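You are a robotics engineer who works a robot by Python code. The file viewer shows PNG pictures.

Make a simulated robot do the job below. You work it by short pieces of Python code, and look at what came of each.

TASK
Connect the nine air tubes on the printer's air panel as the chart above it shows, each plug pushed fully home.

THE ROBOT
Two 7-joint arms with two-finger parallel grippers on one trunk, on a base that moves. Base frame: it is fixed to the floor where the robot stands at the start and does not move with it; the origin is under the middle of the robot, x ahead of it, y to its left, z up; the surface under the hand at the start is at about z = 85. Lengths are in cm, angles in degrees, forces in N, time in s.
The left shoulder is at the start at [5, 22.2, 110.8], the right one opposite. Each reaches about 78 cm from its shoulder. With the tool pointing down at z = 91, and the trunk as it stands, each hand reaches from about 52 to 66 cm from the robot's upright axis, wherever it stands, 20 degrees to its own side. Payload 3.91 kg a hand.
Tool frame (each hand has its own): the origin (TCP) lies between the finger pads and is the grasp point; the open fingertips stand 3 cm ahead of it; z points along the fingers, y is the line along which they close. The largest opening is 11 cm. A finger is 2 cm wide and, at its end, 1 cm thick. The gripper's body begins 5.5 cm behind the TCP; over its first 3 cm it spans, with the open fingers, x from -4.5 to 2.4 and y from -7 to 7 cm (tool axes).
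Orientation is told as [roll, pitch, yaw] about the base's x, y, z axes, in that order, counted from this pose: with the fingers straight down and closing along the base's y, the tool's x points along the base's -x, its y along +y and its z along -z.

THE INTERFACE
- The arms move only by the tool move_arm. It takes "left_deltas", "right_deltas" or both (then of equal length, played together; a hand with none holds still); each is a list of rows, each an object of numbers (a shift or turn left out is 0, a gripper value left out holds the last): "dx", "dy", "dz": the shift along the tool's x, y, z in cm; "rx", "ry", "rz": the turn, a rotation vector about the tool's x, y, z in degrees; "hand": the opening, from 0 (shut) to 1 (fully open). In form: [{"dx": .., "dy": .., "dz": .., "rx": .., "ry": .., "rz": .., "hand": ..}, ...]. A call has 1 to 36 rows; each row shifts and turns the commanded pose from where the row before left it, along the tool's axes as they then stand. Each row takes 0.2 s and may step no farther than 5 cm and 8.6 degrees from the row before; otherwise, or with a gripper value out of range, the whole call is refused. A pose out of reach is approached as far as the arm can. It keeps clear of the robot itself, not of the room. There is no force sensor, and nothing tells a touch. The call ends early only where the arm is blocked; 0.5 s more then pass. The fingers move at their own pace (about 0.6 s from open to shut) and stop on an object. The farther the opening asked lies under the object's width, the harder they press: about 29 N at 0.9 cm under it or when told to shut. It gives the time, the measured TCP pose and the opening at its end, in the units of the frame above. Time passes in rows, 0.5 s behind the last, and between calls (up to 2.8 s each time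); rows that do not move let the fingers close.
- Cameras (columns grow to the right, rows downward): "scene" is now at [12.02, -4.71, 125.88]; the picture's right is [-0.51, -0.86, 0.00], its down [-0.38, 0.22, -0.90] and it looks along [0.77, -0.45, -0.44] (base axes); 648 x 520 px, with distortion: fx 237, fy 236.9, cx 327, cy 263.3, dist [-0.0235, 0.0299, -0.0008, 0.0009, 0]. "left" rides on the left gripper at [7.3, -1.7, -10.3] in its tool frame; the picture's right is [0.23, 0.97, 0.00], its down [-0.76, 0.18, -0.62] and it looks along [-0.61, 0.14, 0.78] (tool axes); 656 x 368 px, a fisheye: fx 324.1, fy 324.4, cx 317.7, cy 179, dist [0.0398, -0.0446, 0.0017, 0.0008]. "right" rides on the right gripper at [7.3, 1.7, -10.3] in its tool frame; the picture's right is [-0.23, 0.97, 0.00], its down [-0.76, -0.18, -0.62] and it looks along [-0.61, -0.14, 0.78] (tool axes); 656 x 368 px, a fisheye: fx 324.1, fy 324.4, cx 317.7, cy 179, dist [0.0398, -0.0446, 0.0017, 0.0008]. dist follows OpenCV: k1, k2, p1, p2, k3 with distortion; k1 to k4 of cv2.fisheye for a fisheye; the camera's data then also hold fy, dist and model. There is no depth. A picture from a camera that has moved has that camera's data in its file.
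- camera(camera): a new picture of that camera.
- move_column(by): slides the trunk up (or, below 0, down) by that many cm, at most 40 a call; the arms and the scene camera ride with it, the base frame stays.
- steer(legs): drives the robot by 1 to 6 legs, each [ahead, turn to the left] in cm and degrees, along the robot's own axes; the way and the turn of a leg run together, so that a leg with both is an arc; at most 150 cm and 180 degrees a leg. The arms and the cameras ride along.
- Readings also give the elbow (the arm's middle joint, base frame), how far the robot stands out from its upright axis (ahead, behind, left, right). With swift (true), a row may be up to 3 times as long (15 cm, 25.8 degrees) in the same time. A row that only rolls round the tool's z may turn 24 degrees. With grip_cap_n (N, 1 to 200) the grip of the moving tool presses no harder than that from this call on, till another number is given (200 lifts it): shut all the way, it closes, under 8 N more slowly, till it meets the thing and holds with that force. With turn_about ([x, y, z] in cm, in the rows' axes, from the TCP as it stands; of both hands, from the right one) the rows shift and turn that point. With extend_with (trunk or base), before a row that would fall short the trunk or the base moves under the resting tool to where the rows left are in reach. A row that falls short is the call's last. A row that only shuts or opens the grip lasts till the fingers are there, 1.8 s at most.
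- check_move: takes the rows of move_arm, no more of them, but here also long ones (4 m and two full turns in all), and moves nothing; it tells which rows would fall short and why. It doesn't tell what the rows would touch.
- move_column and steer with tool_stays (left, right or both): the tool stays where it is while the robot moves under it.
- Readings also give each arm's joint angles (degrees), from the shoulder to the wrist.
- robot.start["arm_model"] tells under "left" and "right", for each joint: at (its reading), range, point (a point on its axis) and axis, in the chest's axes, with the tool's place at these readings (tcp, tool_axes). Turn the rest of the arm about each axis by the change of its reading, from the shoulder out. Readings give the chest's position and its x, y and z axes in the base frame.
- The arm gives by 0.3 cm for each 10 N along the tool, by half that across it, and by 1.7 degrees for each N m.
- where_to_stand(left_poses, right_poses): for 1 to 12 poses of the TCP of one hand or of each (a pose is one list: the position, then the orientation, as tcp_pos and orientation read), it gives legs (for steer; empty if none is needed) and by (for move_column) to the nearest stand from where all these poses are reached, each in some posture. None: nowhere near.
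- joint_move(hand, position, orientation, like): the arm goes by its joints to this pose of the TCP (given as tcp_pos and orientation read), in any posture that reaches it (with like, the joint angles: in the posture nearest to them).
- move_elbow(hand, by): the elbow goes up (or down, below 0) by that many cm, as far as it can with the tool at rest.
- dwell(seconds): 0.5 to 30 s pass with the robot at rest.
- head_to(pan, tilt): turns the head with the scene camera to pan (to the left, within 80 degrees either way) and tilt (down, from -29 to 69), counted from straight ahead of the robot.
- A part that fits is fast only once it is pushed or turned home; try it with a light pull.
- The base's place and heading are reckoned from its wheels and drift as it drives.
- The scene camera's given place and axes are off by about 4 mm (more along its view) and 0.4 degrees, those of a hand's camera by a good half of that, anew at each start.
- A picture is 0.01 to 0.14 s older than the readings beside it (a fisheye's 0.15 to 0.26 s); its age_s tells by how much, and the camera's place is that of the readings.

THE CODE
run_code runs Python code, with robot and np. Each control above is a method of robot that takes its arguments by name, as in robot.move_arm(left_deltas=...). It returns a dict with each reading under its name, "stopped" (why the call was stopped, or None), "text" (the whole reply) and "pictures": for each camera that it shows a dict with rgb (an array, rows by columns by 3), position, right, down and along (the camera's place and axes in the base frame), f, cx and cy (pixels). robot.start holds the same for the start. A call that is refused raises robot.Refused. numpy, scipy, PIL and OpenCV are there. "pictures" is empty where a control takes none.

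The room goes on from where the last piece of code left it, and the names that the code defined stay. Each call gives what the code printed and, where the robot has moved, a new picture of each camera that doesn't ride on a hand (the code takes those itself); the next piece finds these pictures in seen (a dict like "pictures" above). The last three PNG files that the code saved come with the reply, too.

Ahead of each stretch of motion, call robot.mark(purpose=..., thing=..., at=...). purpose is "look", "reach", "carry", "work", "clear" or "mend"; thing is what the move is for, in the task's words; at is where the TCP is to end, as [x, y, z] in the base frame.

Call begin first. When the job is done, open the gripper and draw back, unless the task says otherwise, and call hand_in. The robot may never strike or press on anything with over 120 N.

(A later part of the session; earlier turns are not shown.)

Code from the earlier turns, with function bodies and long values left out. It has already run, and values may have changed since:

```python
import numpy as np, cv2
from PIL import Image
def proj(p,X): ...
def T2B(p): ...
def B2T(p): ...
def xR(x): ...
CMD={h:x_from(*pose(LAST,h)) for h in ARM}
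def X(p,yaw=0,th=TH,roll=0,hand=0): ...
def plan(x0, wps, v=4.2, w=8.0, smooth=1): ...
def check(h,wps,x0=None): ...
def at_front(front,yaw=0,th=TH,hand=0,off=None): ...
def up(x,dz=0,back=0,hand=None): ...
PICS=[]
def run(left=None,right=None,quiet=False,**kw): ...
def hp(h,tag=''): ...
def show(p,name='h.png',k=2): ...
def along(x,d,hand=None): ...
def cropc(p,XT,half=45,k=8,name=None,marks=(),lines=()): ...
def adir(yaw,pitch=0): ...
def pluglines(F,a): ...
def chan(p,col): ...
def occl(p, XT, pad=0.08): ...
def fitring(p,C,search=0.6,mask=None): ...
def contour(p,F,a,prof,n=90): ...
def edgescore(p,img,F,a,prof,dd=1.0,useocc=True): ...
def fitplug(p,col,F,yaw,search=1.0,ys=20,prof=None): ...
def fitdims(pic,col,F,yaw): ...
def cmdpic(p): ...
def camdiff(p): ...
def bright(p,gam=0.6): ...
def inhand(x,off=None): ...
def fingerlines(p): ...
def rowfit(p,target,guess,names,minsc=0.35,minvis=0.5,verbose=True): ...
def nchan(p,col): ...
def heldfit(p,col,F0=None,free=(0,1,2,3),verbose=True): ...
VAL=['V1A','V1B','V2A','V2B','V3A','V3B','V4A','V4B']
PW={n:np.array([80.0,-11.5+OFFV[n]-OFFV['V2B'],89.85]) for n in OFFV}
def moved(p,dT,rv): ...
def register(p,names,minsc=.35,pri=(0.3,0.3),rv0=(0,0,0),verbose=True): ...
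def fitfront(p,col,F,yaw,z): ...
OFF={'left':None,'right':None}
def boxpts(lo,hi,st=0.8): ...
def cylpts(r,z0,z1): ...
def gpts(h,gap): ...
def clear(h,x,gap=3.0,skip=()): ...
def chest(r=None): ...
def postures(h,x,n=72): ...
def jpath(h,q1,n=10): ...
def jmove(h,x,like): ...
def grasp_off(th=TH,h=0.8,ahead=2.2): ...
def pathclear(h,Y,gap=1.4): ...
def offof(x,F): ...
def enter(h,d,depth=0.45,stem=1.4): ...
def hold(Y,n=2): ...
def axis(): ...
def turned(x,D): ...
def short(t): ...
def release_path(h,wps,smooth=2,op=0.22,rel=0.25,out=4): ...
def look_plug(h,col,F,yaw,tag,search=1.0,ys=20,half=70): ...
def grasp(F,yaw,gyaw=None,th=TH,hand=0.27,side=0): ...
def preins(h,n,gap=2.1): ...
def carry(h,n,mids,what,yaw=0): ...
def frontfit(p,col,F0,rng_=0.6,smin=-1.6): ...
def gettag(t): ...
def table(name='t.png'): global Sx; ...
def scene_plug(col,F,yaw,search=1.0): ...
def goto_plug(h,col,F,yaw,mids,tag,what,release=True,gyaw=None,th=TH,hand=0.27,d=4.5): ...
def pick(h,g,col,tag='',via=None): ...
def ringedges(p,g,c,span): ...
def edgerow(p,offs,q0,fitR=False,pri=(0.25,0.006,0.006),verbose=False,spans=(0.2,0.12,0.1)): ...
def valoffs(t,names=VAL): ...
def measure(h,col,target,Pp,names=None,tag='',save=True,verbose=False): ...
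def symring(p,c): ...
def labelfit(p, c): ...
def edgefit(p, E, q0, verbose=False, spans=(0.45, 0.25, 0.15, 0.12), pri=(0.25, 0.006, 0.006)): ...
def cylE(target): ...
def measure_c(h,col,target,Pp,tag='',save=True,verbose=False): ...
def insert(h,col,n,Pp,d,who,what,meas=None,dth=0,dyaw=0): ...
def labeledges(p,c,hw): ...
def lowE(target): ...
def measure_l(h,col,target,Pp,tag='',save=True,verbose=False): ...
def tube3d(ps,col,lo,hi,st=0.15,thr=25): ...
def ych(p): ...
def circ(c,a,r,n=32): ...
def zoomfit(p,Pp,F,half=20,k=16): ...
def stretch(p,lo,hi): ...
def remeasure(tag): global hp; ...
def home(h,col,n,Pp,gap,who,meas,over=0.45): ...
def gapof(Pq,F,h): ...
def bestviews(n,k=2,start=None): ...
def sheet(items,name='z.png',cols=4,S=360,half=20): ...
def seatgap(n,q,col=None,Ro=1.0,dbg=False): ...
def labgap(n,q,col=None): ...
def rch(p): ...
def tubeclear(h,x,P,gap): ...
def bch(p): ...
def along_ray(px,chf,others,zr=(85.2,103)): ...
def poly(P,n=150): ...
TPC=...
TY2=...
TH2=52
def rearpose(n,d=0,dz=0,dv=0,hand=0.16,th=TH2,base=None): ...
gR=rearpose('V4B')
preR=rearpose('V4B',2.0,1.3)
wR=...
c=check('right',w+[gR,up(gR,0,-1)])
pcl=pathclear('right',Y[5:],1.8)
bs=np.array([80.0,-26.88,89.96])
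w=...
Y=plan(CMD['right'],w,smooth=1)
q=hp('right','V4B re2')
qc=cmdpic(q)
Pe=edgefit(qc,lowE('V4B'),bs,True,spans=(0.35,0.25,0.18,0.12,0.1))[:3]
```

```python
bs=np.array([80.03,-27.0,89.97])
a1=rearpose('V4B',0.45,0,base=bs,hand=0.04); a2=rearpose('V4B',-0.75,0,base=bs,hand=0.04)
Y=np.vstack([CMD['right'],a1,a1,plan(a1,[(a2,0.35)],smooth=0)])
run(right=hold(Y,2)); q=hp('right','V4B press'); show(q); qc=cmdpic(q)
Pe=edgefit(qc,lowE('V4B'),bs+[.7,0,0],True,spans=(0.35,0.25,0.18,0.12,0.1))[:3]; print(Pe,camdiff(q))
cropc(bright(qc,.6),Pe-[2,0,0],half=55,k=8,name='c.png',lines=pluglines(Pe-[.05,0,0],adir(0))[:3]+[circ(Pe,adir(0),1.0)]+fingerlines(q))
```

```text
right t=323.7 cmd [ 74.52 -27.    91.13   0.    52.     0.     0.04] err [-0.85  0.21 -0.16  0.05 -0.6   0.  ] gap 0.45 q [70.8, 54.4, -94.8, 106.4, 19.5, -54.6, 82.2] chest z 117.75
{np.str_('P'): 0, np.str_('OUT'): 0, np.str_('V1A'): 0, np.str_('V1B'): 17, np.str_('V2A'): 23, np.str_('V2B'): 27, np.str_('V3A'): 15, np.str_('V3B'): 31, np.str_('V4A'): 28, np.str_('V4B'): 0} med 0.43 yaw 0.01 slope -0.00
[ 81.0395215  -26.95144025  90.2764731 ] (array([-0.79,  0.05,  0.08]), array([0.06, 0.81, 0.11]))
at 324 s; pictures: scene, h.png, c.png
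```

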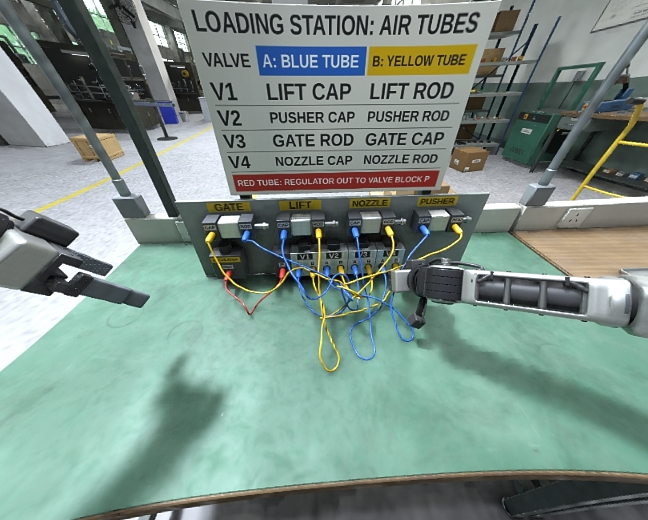

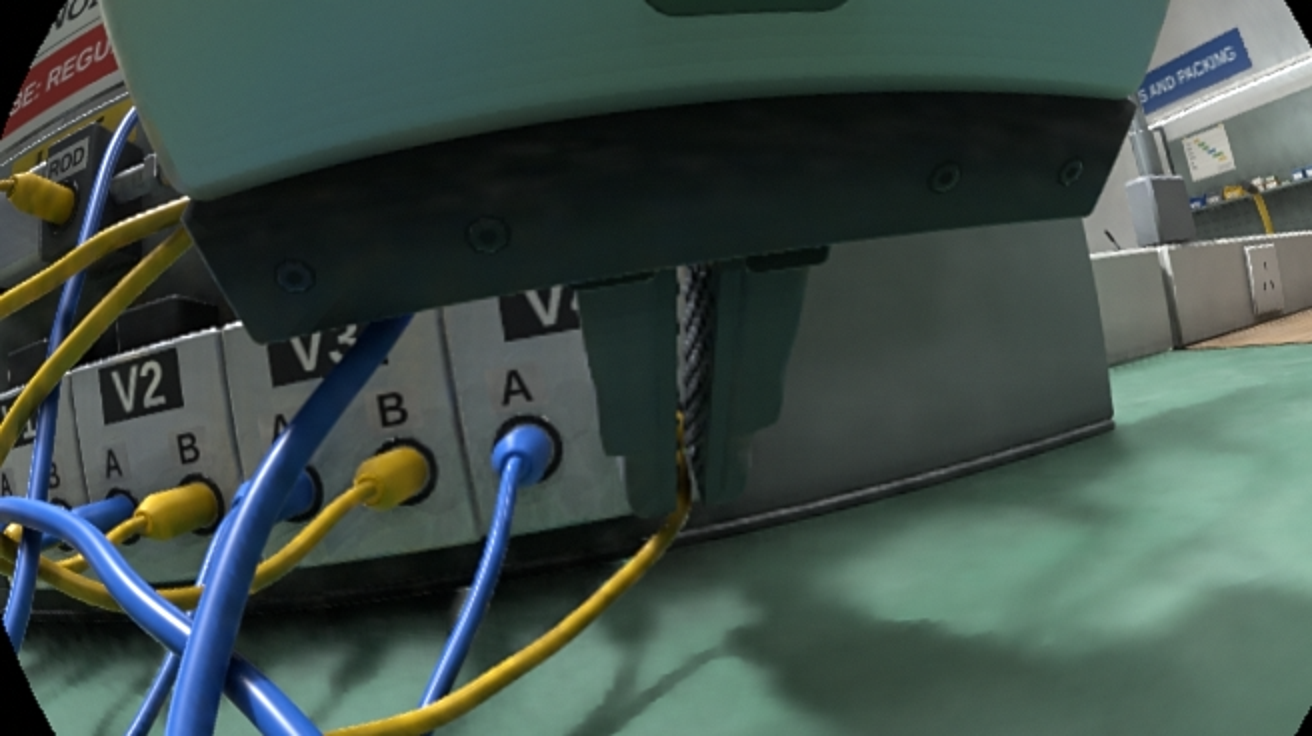

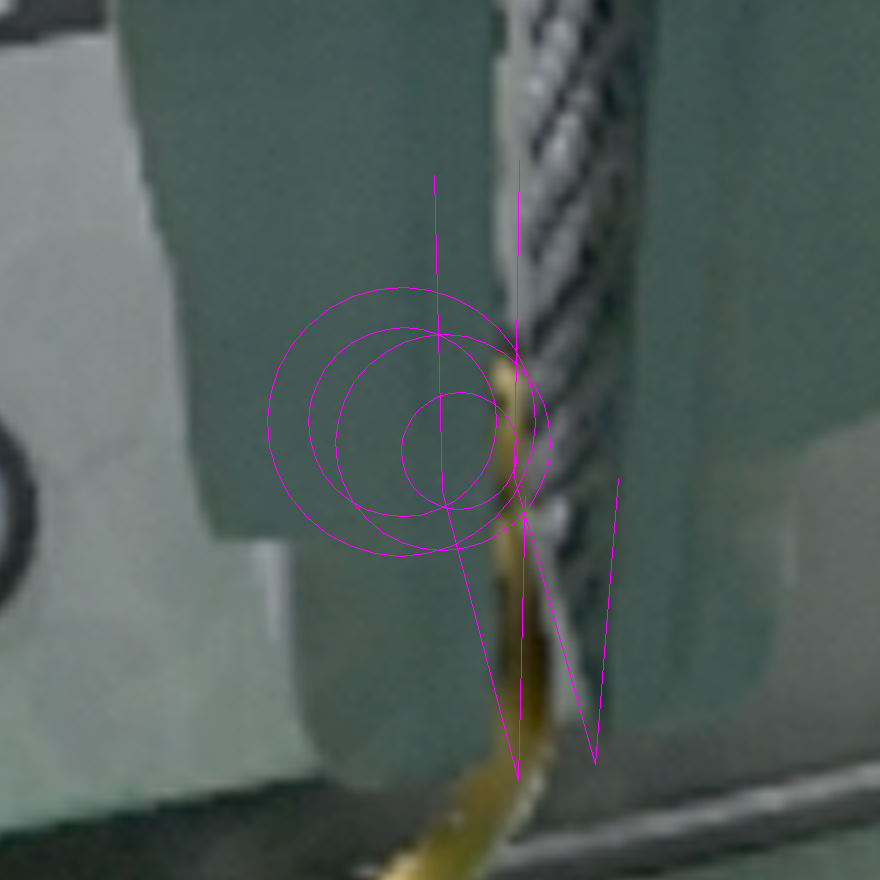

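```python
view=X([70.5,-39,92.3],28,40,0,0.16)
w=[(rearpose('V4B',0.7,0,base=bs,hand=0.14),1.3),(rearpose('V4B',1.8,2.0,dv=-0.3,base=bs,hand=0.16),1.6),(X([70,-33,92.8],4,50,0,.16),2.5),(view,3)]
Y=plan(CMD['right'],w,smooth=1); c=check('right',w); print(len(Y),short(c),pathclear('right',Y[3:],1.8),[tubeclear('right',view,T,1.8)[0] for T in (TPC,TY2)])
if 'every row' in c:
    robot.mark(purpose='clear',thing='yellow plug in V4 B',at=list(T2B(view[:3])))
    run(right=hold(Y,2)); q=hp('right','V4B after'); show(q); table()
    for n in ('V4B','V4A','V3B','V3A','V2B'): print(n,np.round(seatgap(n,q),2))
    i=len(PICS)-1; sheet([('V4B',i),('V4A',i),('V3B',i),('V3A',i)],half=16,S=384)
```

```text
11 9 rows: every row is in reach (1.9, 'V4B', 0) [7.83, 5.36]
right t=326.2 cmd [ 70.5  -39.    92.3   28.    40.     0.     0.16] err [ 0.14 -0.03  0.06 -0.11  0.3  -0.08] gap 1.73 q [83.4, 75.3, -103.2, 97.3, 88.6, -30.6, -4.5] chest z 117.99
V4B [ 0.03 -0.03  0.83  0.01]
V4A [-0.05  0.04  1.    0.02]
V3B [ 0.1  -0.15  1.18  0.02]
V3A [0.1  0.36 1.35 0.04]
V2B [-0.03  0.16  1.53  0.06]
at 326 s; pictures: scene, h.png, t.png, z.png
```

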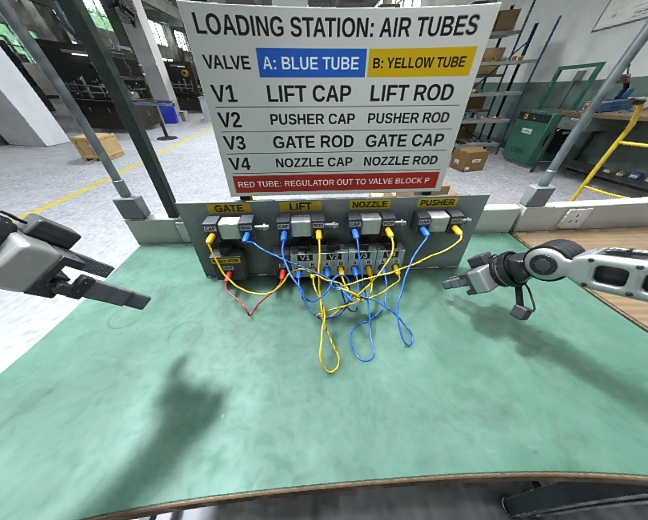

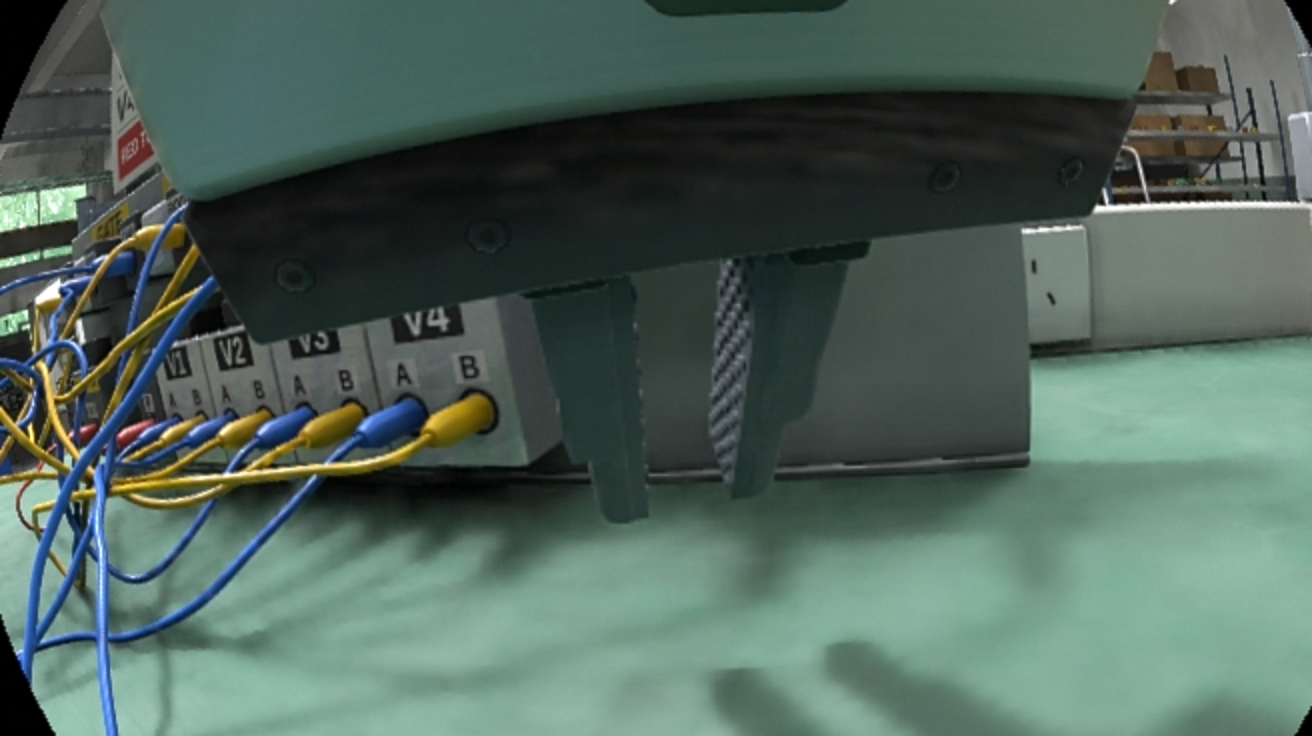

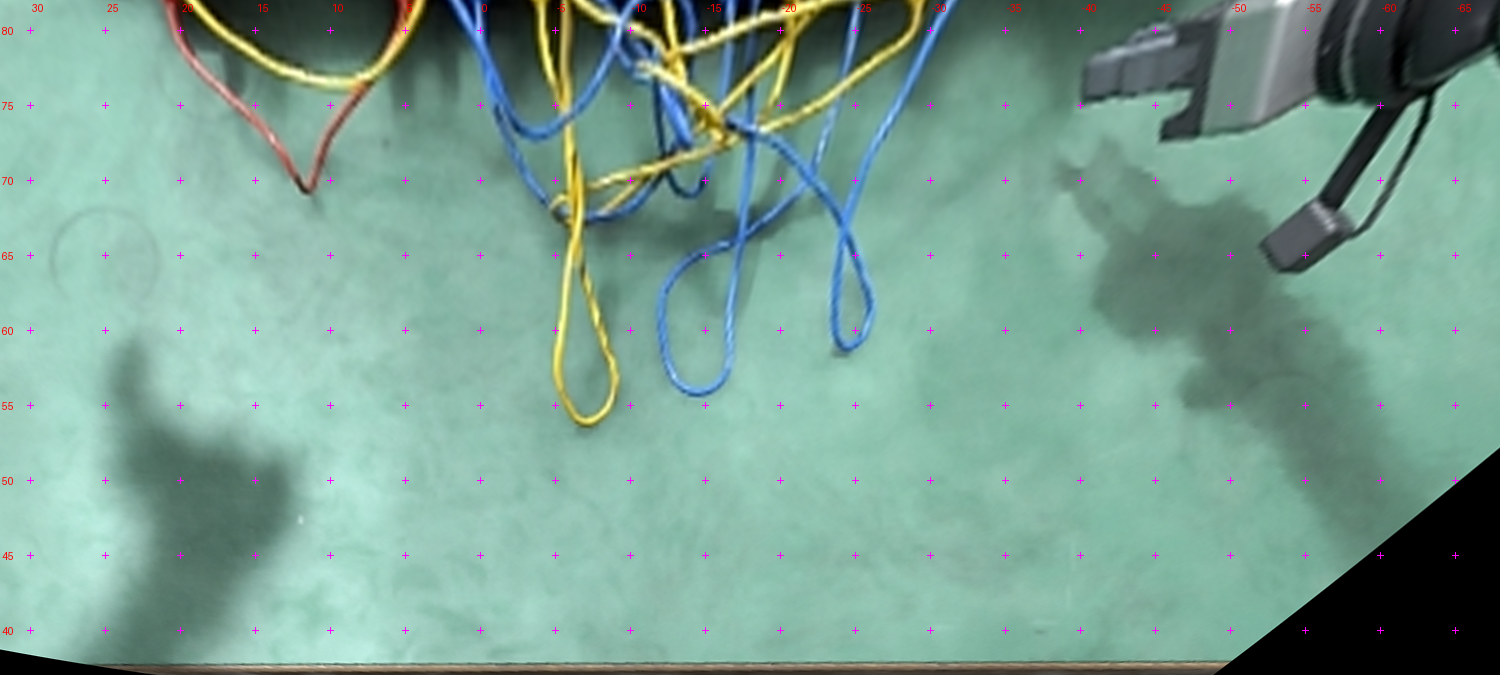

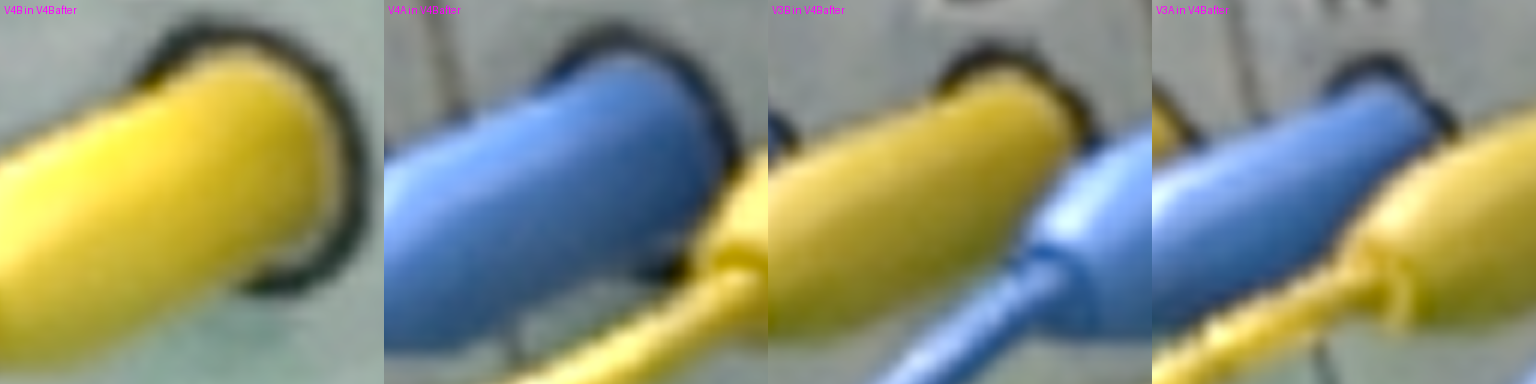

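```python
def views(n,i0,i1):
    out=[]
    for i in range(i0,i1):
        q=PICS[i]; c=np.array(PW[n],float); d=c-B2T(np.array(q['position']))
        if T2B(d)@np.array(q['along'])<0.2*np.linalg.norm(d) or np.linalg.norm(d)>34: continue
        uv=proj(q,T2B(c))[0]
        if not(18<uv[0]<638 and 18<uv[1]<350) or np.hypot(uv[0]-317.7,uv[1]-179)>325: continue
        if occl(cmdpic(q),circ(c,adir(0),1.1,12),0.15).mean()>0.05: continue
        g,l,tv,res=seatgap(n,q); F_,C_=seatgap(n,q,dbg=True)
        if res<0.025 and abs(l)<0.15: out.append((i,q['tag'],np.round(d[1:]/d[0],2),np.round((F_-C_)[1:],3),round(g,2),round(np.linalg.norm(d))))
    return out
iB=[i for i,q in enumerate(PICS) if q['tag']=='V4B pull'][0]
for n,i0 in (('V4B',iB+1),('V3B',37),('V2B',6)):
    print(n)
    V=views(n,i0,len(PICS))
    for v in V: print('  ',*v)
```

```text
V4B
   28 V3A pre [-0.83 -0.53] [-0.145 -0.067] 0.16 22
   29 V3A pre2 [-0.83 -0.53] [-0.147 -0.065] 0.16 22
   30 V3A enter [-0.9  -0.57] [-0.16  -0.063] 0.16 21
   31 V3A pull [-0.94 -0.59] [-0.158 -0.086] 0.16 21
   34 V3B pre [-0.57 -0.52] [-0.11  -0.071] 0.17 20
   35 V3B enter [-0.63 -0.57] [-0.121 -0.086] 0.17 19
   36 V3B pull [-0.66 -0.59] [-0.11  -0.102] 0.17 18
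   39 V2A pre [-1.3  -0.53] [-0.096 -0.141] 0.1 27
   40 V2A enter [-1.42 -0.58] [-0.135 -0.137] 0.12 27
   41 V2A pull [-1.52 -0.62] [-0.103 -0.152] 0.09 26
   42 B4b pre [-0.25 -0.64] [-0.061 -0.126] 0.2 15
   43 B4b grasp [-0.15 -0.35] [-0.058 -0.065] 0.22 12
   44 NC pre [-0.85 -1.21] [-0.146 -0.207] 0.17 29
   45 NC pre2 [-0.85 -1.21] [-0.165 -0.19 ] 0.17 29
   46 NC enter [-0.93 -1.31] [-0.121 -0.18 ] 0.13 28
   47 NC pull [-0.98 -1.36] [-0.155 -0.188] 0.15 28
   48 Y2b pre [-1.14 -0.43] [ 0.02 -0.13] 0.02 29
   61 NR enter [-0.39 -1.4 ] [-0.026 -0.196] 0.14 26
   62 NR pull [-0.41 -1.45] [-0.058 -0.234] 0.16 25
   117 B2b2 pre [-0.13 -0.34] [-0.216 -0.208] 0.73 24
   118 B2b grasp [-0.17 -0.2 ] [-0.072 -0.038] 0.29 21
   127 V4B after [ 0.78 -0.27] [0.029 0.021] 0.03 27
V3B
   39 V2A pre [-0.82 -0.53] [-0.084 -0.014] 0.08 22
   40 V2A enter [-0.9  -0.58] [-0.111 -0.007] 0.09 21
   44 NC pre [-0.39 -1.21] [-0.051 -0.051] 0.05 27
   45 NC pre2 [-0.38 -1.21] [-0.043 -0.063] 0.06 27
   46 NC enter [-0.43 -1.31] [-0.029 -0.057] 0.05 26
   47 NC pull [-0.45 -1.36] [-0.019 -0.042] 0.03 25
   48 Y2b pre [-0.73 -0.43] [-0.102  0.012] 0.1 24
   67 P enter [-1.68 -0.58] [-0.022 -0.002] 0.01 30
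   68 P pull [-1.81 -0.6 ] [-0.064  0.006] 0.03 30
   79 V1A enter [-1.42 -0.57] [ 0.038 -0.077] -0.0 27
   85 V1B pre [-0.84 -0.52] [-0.106 -0.007] 0.09 23
   86 V1B enter [-0.92 -0.57] [-0.079  0.012] 0.06 22
   87 V1B pull [-0.98 -0.61] [-0.065 -0.016] 0.06 21
   117 B2b2 pre [ 0.21 -0.34] [ 0.048 -0.015] 0.09 24
   123 LC pull [-1.66 -1.44] [-0.15  -0.037] 0.06 34
   124 V4B re [ 0.28 -0.14] [0.059 0.007] 0.16 22
   125 V4B re2 [ 0.3  -0.09] [0.066 0.001] 0.2 20
   126 V4B press [ 0.31 -0.1 ] [0.051 0.027] 0.12 20
V2B
   9 V4A pre [ 0.54 -0.32] [0.049 0.02 ] 0.05 21
   10 V4A enter [ 0.57 -0.33] [0.057 0.028] 0.05 20
   11 V4A back [ 0.56 -0.32] [0.058 0.018] 0.06 21
   12 V4A back2 [ 0.56 -0.32] [0.054 0.018] 0.06 21
   13 V4A enter2 [ 0.58 -0.34] [0.054 0.023] 0.05 20
   14 V4A enter2b [ 0.58 -0.35] [0.06  0.025] 0.06 20
   15 V4A enter3 [ 0.6  -0.34] [0.05  0.024] 0.05 20
   16 V4A home [ 0.62 -0.36] [0.059 0.017] 0.06 19
   17 V4A pull [ 0.63 -0.36] [0.045 0.013] 0.05 19
   23 V4B pre [ 0.85 -0.53] [0.056 0.015] 0.04 23
   24 V4B enter [ 0.89 -0.56] [ 0.05  -0.002] 0.04 22
   25 V4B pull [ 0.95 -0.58] [0.059 0.008] 0.04 21
   30 V3A enter [ 0.15 -0.57] [ 0.018 -0.03 ] 0.06 17
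   31 V3A pull [ 0.16 -0.59] [ 0.006 -0.043] 0.07 16
   34 V3B pre [ 0.37 -0.52] [ 0.057 -0.004] 0.06 19
   35 V3B enter [ 0.41 -0.57] [ 0.035 -0.015] 0.05 18
   36 V3B pull [ 0.44 -0.59] [ 0.036 -0.023] 0.05 17
   44 NC pre [ 0.08 -1.21] [ 0.006 -0.036] 0.03 26
   45 NC pre2 [ 0.08 -1.21] [-0.001 -0.046] 0.04 26
   67 P enter [-1.17 -0.58] [-0.071  0.031] 0.04 24
   78 V1A pre [-0.81 -0.52] [-0.046  0.012] 0.03 22
   79 V1A enter [-0.9  -0.57] [-0.094  0.027] 0.06 21
   85 V1B pre [-0.37 -0.52] [-0.065 -0.011] 0.07 19
   86 V1B enter [-0.41 -0.57] [-0.037 -0.021] 0.05 18
   87 V1B pull [-0.43 -0.61] [-0.049 -0.032] 0.07 17
   121 LC pre [-0.97 -1.26] [-0.039 -0.014] 0.02 30
   122 LC enter [-1.06 -1.37] [-0.055 -0.05 ] 0.04 30
   123 LC pull [-1.12 -1.44] [-0.086 -0.053] 0.05 29
at 326 s; pictures: none, as the robot has not moved
```

```python
def goto_seated(h,n,mids,what,release=False,rel=-0.65):
    c0=np.array(PW[n],float); g=at_front(c0-[0.05,0,0],0,27,0.25,off=grasp_off(27,0.7,2.35))
    w=mids+[(along(g,-5),4.2),(along(g,-3),2.5)]
    if release: Y,w=release_path(h,w,rel=rel)
    else: Y=plan(CMD[h],w,smooth=2)
    c=check(h,w+[g]); pcl=pathclear(h,Y[5:],2.75); print(len(Y),pcl,short(c),[min(tubeclear(h,x,T,2.75)[0] for x in Y) for T in (TPC,TY2)])
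    if 'every row' not in c or pcl[0]<0.4: return None
    if release: robot.mark(purpose='clear',thing='plug just pressed home',at=list(T2B(w[0][0][:3]))); run(**{h:Y[:2]},quiet=True); Y=Y[2:]
    robot.mark(purpose='mend',thing=what,at=list(T2B(g[:3])))
    run(**{h:hold(Y,2)}); p=hp(h,n+' re'); pc_=cmdpic(p)
    Pe=edgefit(pc_,cylE(n),c0,True)[:3]; F,yaw,s=fitplug(pc_,'b',Pe-[.08,0,0],0,0.0,0); print(Pe.round(2),F.round(2),round(yaw,1),camdiff(p),np.round(labgap(n,p),2))
    cropc(bright(pc_,.5),F,half=55,k=7,name='c.png',lines=pluglines(F,adir(yaw))[:3]+[circ(Pe,adir(0),1.04)]); show(p); return Pe
Pe=goto_seated('right','PC',[X([64.5,-39,97],18,35,0,.22),X([64,-36,107],5,29,0,.25),X([70,-32,110],0,27,0,.25)],'blue plug in PUSHER CAP, up to 1 mm short of home')
```

```text
12 (1.59, 'PC', 6) 9 rows: every row is in reach [2.47, 4.06]
right t=328.9 cmd [ 75.92 -31.65 106.95   0.    27.     0.     0.25] err [-0.15  0.13 -0.12  0.25  0.1   0.  ] gap 2.66 q [100.5, 53.1, -94.5, 90.7, 78.7, -73.3, 41.8] chest z 118.12
{np.str_('GC'): 0, np.str_('GR'): 0, np.str_('LC'): 0, np.str_('LR'): 0, np.str_('NC'): 36, np.str_('NR'): 36, np.str_('PC'): 25, np.str_('PR'): 36} med 0.37 yaw -0.07 slope 0.04
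[ 80.33 -31.71 101.87] [ 80.22 -31.68 101.87] -0.0 (array([-0.22, -0.08,  0.  ]), array([0.06, 0.03, 0.11])) [ 0.06 -0.07  0.07 -0.12 -0.7   0.   12.   22.  ]
at 329 s; pictures: scene, c.png, h.png
```

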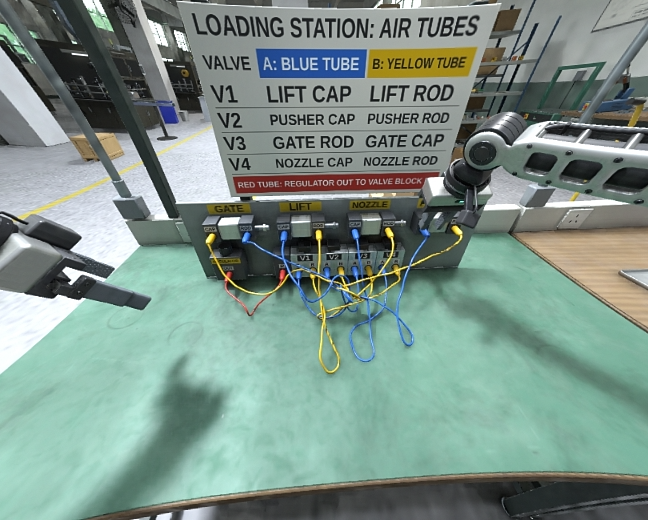

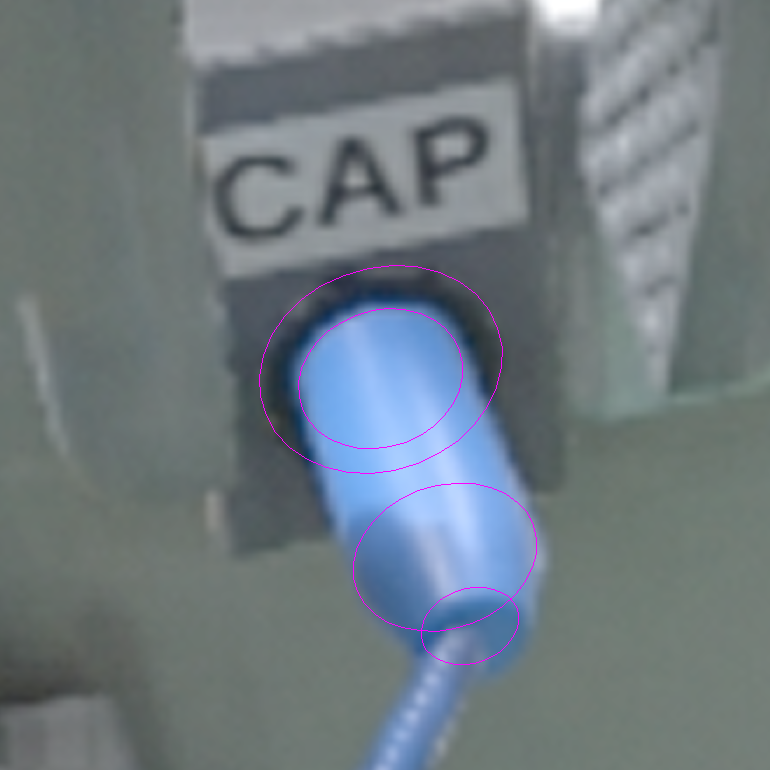

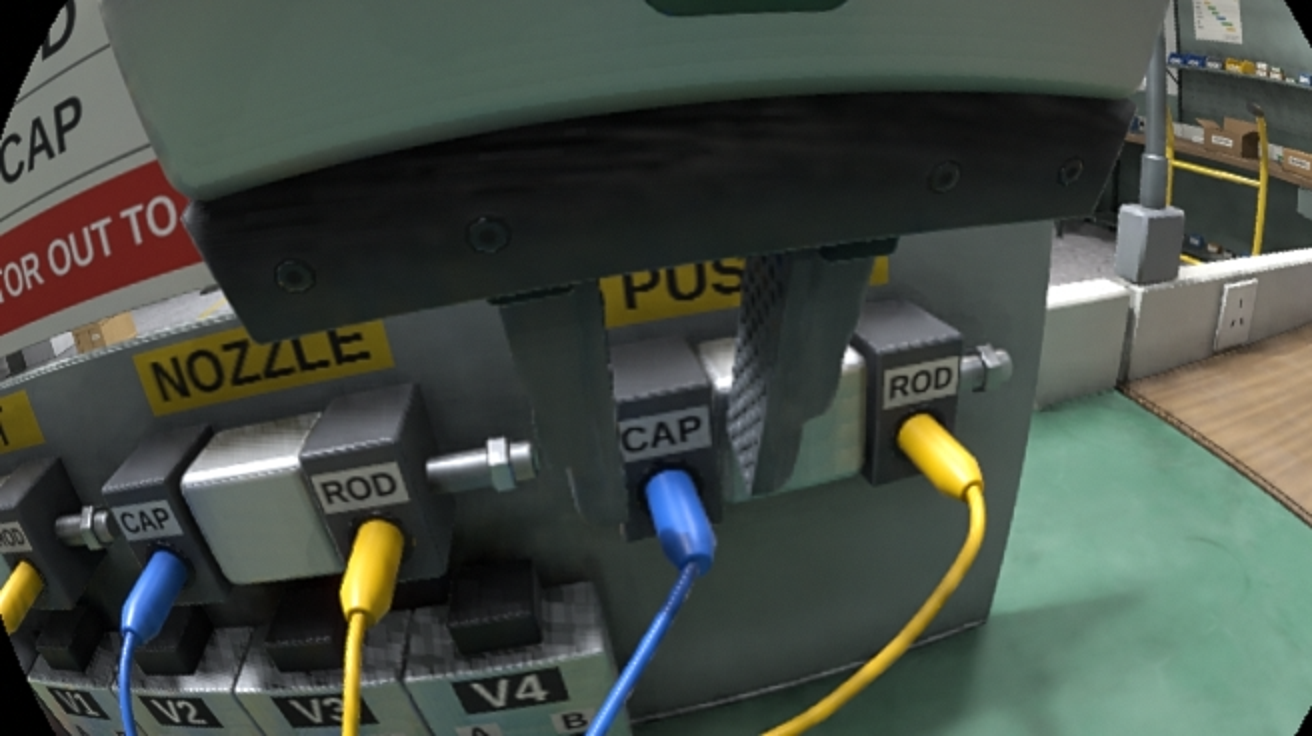

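```python
def press(h,col,n,Pe):
    off=grasp_off(27,0.7,2.35); g=at_front(Pe-[0.1,0,0],0,27,0.25,off=off)
    Y=plan(CMD[h],[(g,1.5)],smooth=1); cl=g.copy(); cl[6]=0
    run(**{h:np.vstack([Y,g,cl,cl])}); OFF[h]=off
    p,Pp,F=measure_c(h,col,n,Pe,tag='regrip'); print('gap before',gapof(Pp,F,h)); OFF[h]=offof(p['cmd'],F)
    x=CMD[h].copy(); x[0]+=0.7
    run(**{h:hold(plan(CMD[h],[(x,0.4)],smooth=0),2)})
    p2,Pq,F2=measure_c(h,col,n,Pp+[.7,0,0],tag='repush'); print('gap after',gapof(Pq,F2,h))
    im=Image.new('RGB',(1440,720))
    for j,q in enumerate((p,p2)): im.paste(cropc(bright(cmdpic(q)),inhand(q['cmd'],OFF[h])+[0,0,0.9],half=30,k=12),(720*j,0))
    im.save('z.png')
for n in ('PR','NR','NC'): print(n,np.round(labgap(n,gettag('PC re')),2))
press('right','b','PC',Pe)
```

```text
PR [-0.04 -0.04 -0.04 -0.65 -0.7  12.   12.   28.  ]
NR [-0.03  0.   -0.04  0.44 -0.7  12.   12.   28.  ]
NC [ 0.09  0.11  0.05  0.97 -0.7  12.   12.   28.  ]
right t=330.8 cmd [ 77.41 -31.71 104.3    0.    27.     0.     0.  ] err [ 0.04  0.1  -0.08  0.25  0.    0.  ] gap 1.26 q [99.5, 51.0, -97.7, 86.4, 78.9, -68.9, 40.4] chest z 117.79
regrip camdiff [0.   0.01 0.13] [0.08 0.01 0.3 ] port [ 80.18 -31.68 101.83] port-plug [ 0.176 -0.008 -0.045] off [-1.21  0.04  3.34] res 0.03
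gap before 0.1
right t=331.7 cmd [ 78.11 -31.71 104.3    0.    27.     0.     0.  ] err [-0.56  0.07  0.07  0.11 -0.9  -0.09] gap 1.26 q [99.3, 50.0, -97.5, 84.8, 79.7, -69.5, 39.5] chest z 117.84
repush camdiff [-0.49 -0.01  0.14] [0.06 0.68 0.21] port [ 80.8  -31.69 101.81] port-plug [ 0.088 -0.014 -0.059] off [-1.22  0.04  3.35] res 0.01
gap after -0.01
at 332 s; pictures: scene, c.png, z.png
```

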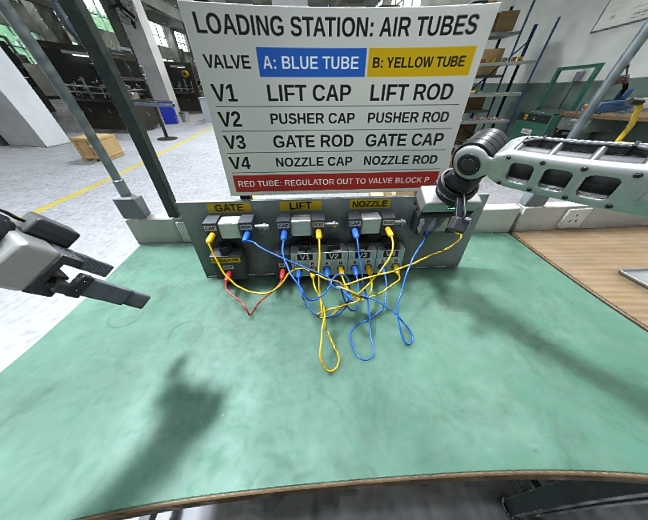

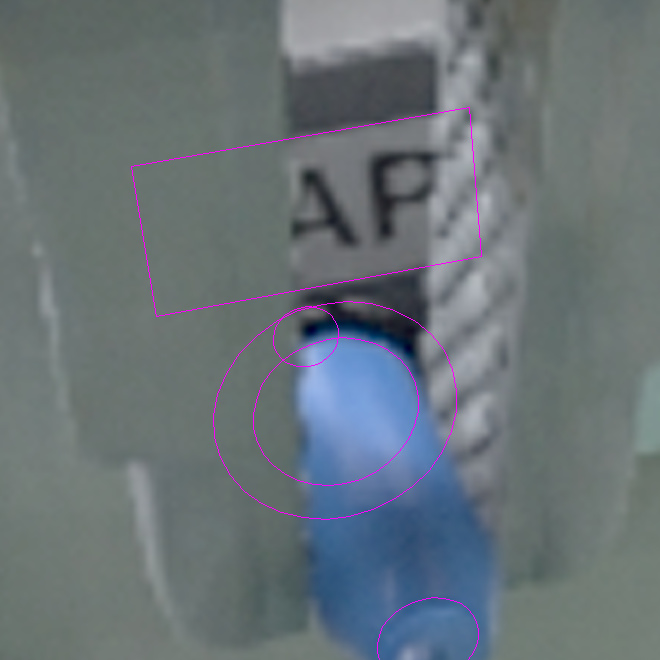

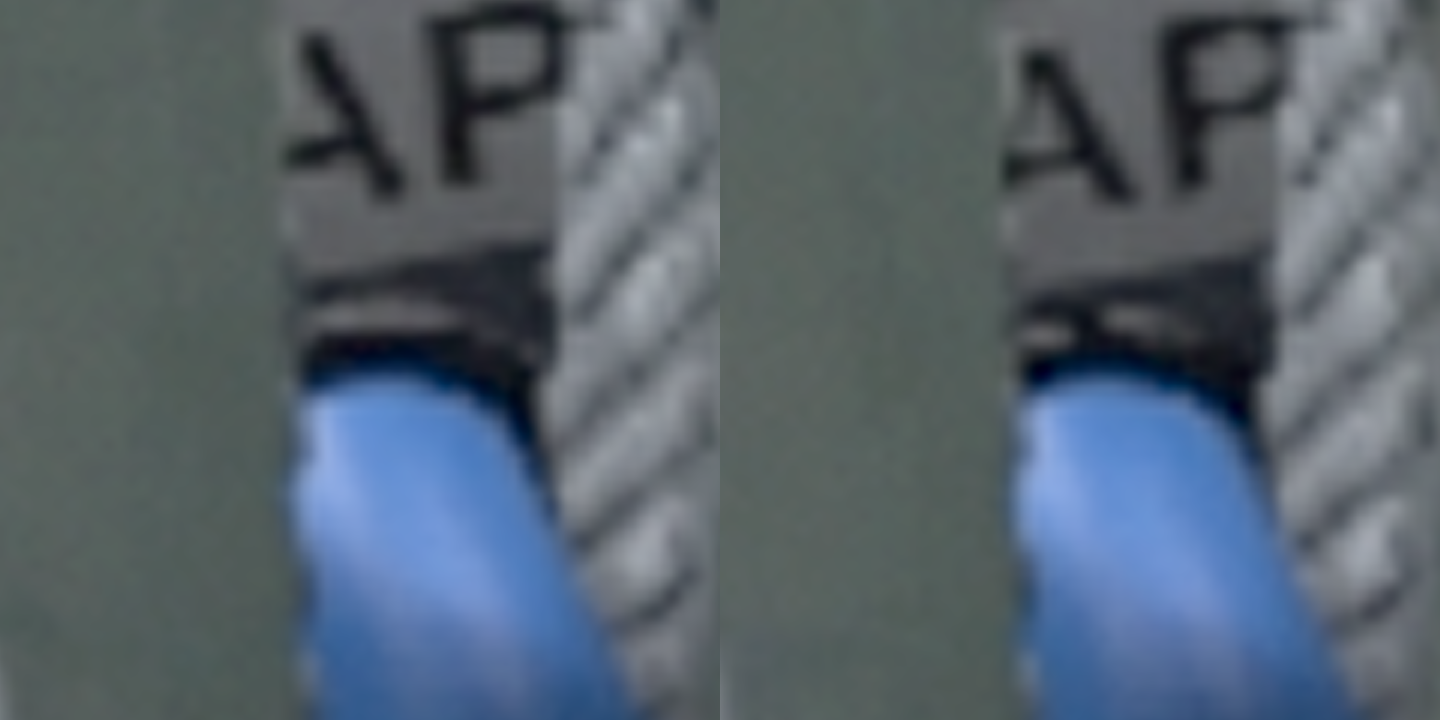

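```python
Pe=goto_seated('right','NC',[X([73.5,-28,110],0,27,0,.25),X([73.3,-18,110.3],0,27,0,.25)],'blue plug in NOZZLE CAP, up to 1 mm short of home',release=True,rel=-0.6)
if Pe is not None:
    for n in ('PC','PR','NR','LR','LC','GR'): print(n,np.round(labgap(n,gettag('NC re')),2))
```

```text
12 (1.59, 'NC', 6) 8 rows: every row is in reach [1.65, 3.8]
right t=335.0 cmd [ 75.92 -14.65 106.95   0.    27.     0.     0.25] err [-0.04  0.08  0.01  0.16 -0.2  -0.18] gap 2.75 q [102.0, 29.0, -96.3, 86.0, 77.1, -76.9, 61.3] chest z 117.82
{np.str_('GC'): 0, np.str_('GR'): 0, np.str_('LC'): 36, np.str_('LR'): 36, np.str_('NC'): 25, np.str_('NR'): 36, np.str_('PC'): 35, np.str_('PR'): 28} med 0.39 yaw -0.16 slope 0.14
[ 80.25 -14.6  101.85] [ 80.19 -14.59 101.85] -0.9 (array([ 0.13, -0.02,  0.05]), array([-0.08,  0.25,  0.1 ])) [ 0.05  0.09  0.05 -0.12 -0.71  0.   12.   20.  ]
PC [ 0.01  0.05 -0.09 -1.22 -0.71 12.   12.   28.  ]
PR [ 0.05  0.09 -0.18 -1.75 -0.71 12.    9.   28.  ]
NR [-0.03  0.04 -0.09 -0.65 -0.71 12.   12.   28.  ]
LR [-0.03  0.05 -0.06  0.45 -0.71 12.   12.   28.  ]
LC [-0.01  0.03 -0.09  0.98 -0.71 12.   12.   28.  ]
GR [ 0.04  0.07 -0.1   1.54 -0.71  0.   12.   14.  ]
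at 335 s; pictures: scene, c.png, h.png
```

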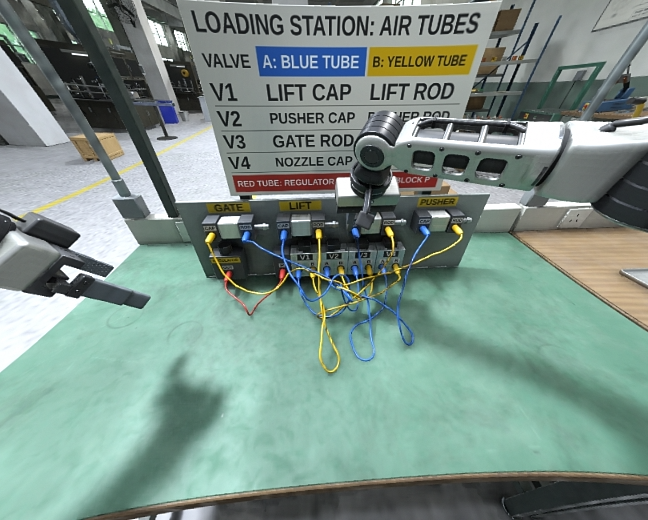

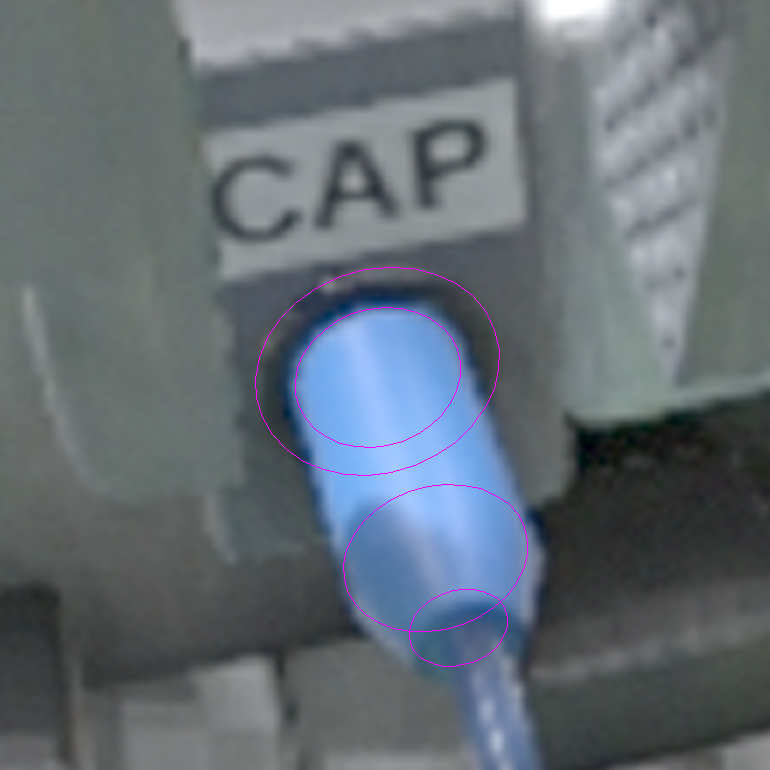

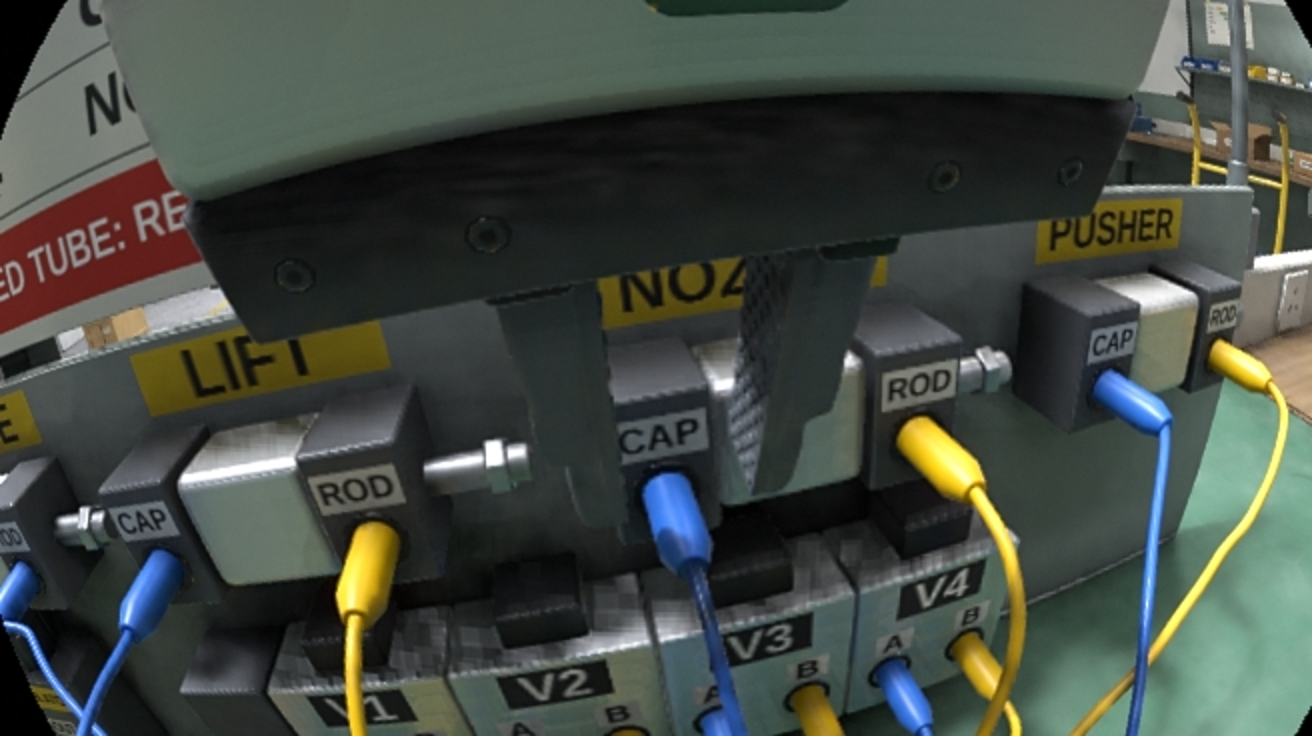

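```python
press('right','b','NC',Pe)
for n in VAL:
    print(n)
    for v in views(n,len(PICS)-6,len(PICS)): print('  ',*v)
for t in ('LR pre','LR enter','LR pull','GR pre','GR enter','GR pull','bunch','B1b mid','B2b mid','Y3b pre','LC pre'):
    q=gettag(t); o=[]
    for n in ('P','OUT'):
        try: r_=labgap(n,q); o.append((n,np.round(r_[:5],2).tolist(),int(sum(r_[5:]))))
        except Exception as e: pass
    print(t,o)
```

```text
right t=336.9 cmd [ 77.33 -14.6  104.28   0.    27.     0.     0.  ] err [ 0.11  0.08 -0.12  0.16 -0.1  -0.18] gap 1.23 q [98.8, 27.5, -97.0, 82.2, 74.9, -74.0, 60.0] chest z 117.82
regrip camdiff [ 0.12 -0.06  0.08] [-0.12  0.1   0.05] port [ 80.1  -14.63 101.81] port-plug [ 0.201 -0.024 -0.044] off [-1.19  0.    3.33] res 0.02
gap before 0.13
right t=337.8 cmd [ 78.03 -14.6  104.28   0.    27.     0.     0.  ] err [-0.45  0.03  0.08  0.17 -0.7  -0.36] gap 1.23 q [98.6, 26.8, -96.8, 80.6, 75.7, -74.2, 58.8] chest z 117.95
repush camdiff [-0.31 -0.14  0.25] [-0.19  0.72  0.17] port [ 80.66 -14.63 101.8 ] port-plug [ 0.062 -0.017 -0.05 ] off [-1.19 -0.    3.33] res 0.08
gap after -0.02
V1A
V1B
V2A
V2B
V3A
V3B
   132 NC regrip [-0.46 -1.46] [-0.03  -0.017] 0.02 25
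   133 NC repush [-0.46 -1.5 ] [-0.043 -0.06 ] 0.04 25
V4A
   132 NC regrip [-0.73 -1.46] [-0.38  -0.636] 0.45 27
V4B
   131 NC re [-0.91 -1.5 ] [-0.075 -0.072] 0.06 31
   132 NC regrip [-1.   -1.46] [-0.075 -0.066] 0.05 28
   133 NC repush [-1.02 -1.5 ] [-0.074 -0.047] 0.04 28
LR pre [('P', [0.04, 0.07, 0.03, 0.72, -1.28], 52), ('OUT', [0.06, 0.09, 0.01, 1.6, -1.29], 52)]
LR enter [('P', [0.04, 0.08, 0.03, 0.78, -1.37], 52), ('OUT', [0.05, 0.07, 0.01, 1.73, -1.37], 52)]
LR pull [('P', [0.03, 0.06, 0.03, 0.84, -1.46], 52), ('OUT', [0.03, 0.03, 0.01, 1.95, -1.52], 47)]
GR pre [('P', [0.04, 0.09, 0.03, -0.35, -1.3], 52), ('OUT', [0.05, 0.11, 0.04, 0.56, -1.3], 52)]
GR enter [('P', [-0.2, -0.51, -0.18, -0.37, -1.39], 48), ('OUT', [0.04, 0.09, 0.04, 0.6, -1.4], 52)]
GR pull [('P', [0.16, 1.49, 0.11, -0.28, -1.45], 21), ('OUT', [0.05, 0.11, 0.04, 0.63, -1.46], 52)]
bunch [('P', [0.05, -0.04, 0.06, -0.07, -0.66], 52), ('OUT', [0.12, 0.21, 0.08, 0.39, -0.66], 51)]
B1b mid [('P', [0.06, 0.26, 0.05, -0.14, -0.71], 52), ('OUT', [0.07, 0.2, 0.04, 0.32, -0.71], 52)]
B2b mid [('P', [0.06, 0.36, 0.02, 0.2, -0.56], 52), ('OUT', [0.09, 0.18, -0.01, 0.6, -0.56], 52)]
Y3b pre [('P', [0.06, 0.15, 0.0, -0.37, -0.44], 45), ('OUT', [0.0, 0.0, -0.0, 0.36, -0.44], 0)]
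LC pre [('P', [0.03, -0.84, 0.03, -0.01, -1.23], 52), ('OUT', [0.04, 0.1, 0.02, 0.86, -1.23], 52)]
at 338 s; pictures: scene, c.png, z.png
```

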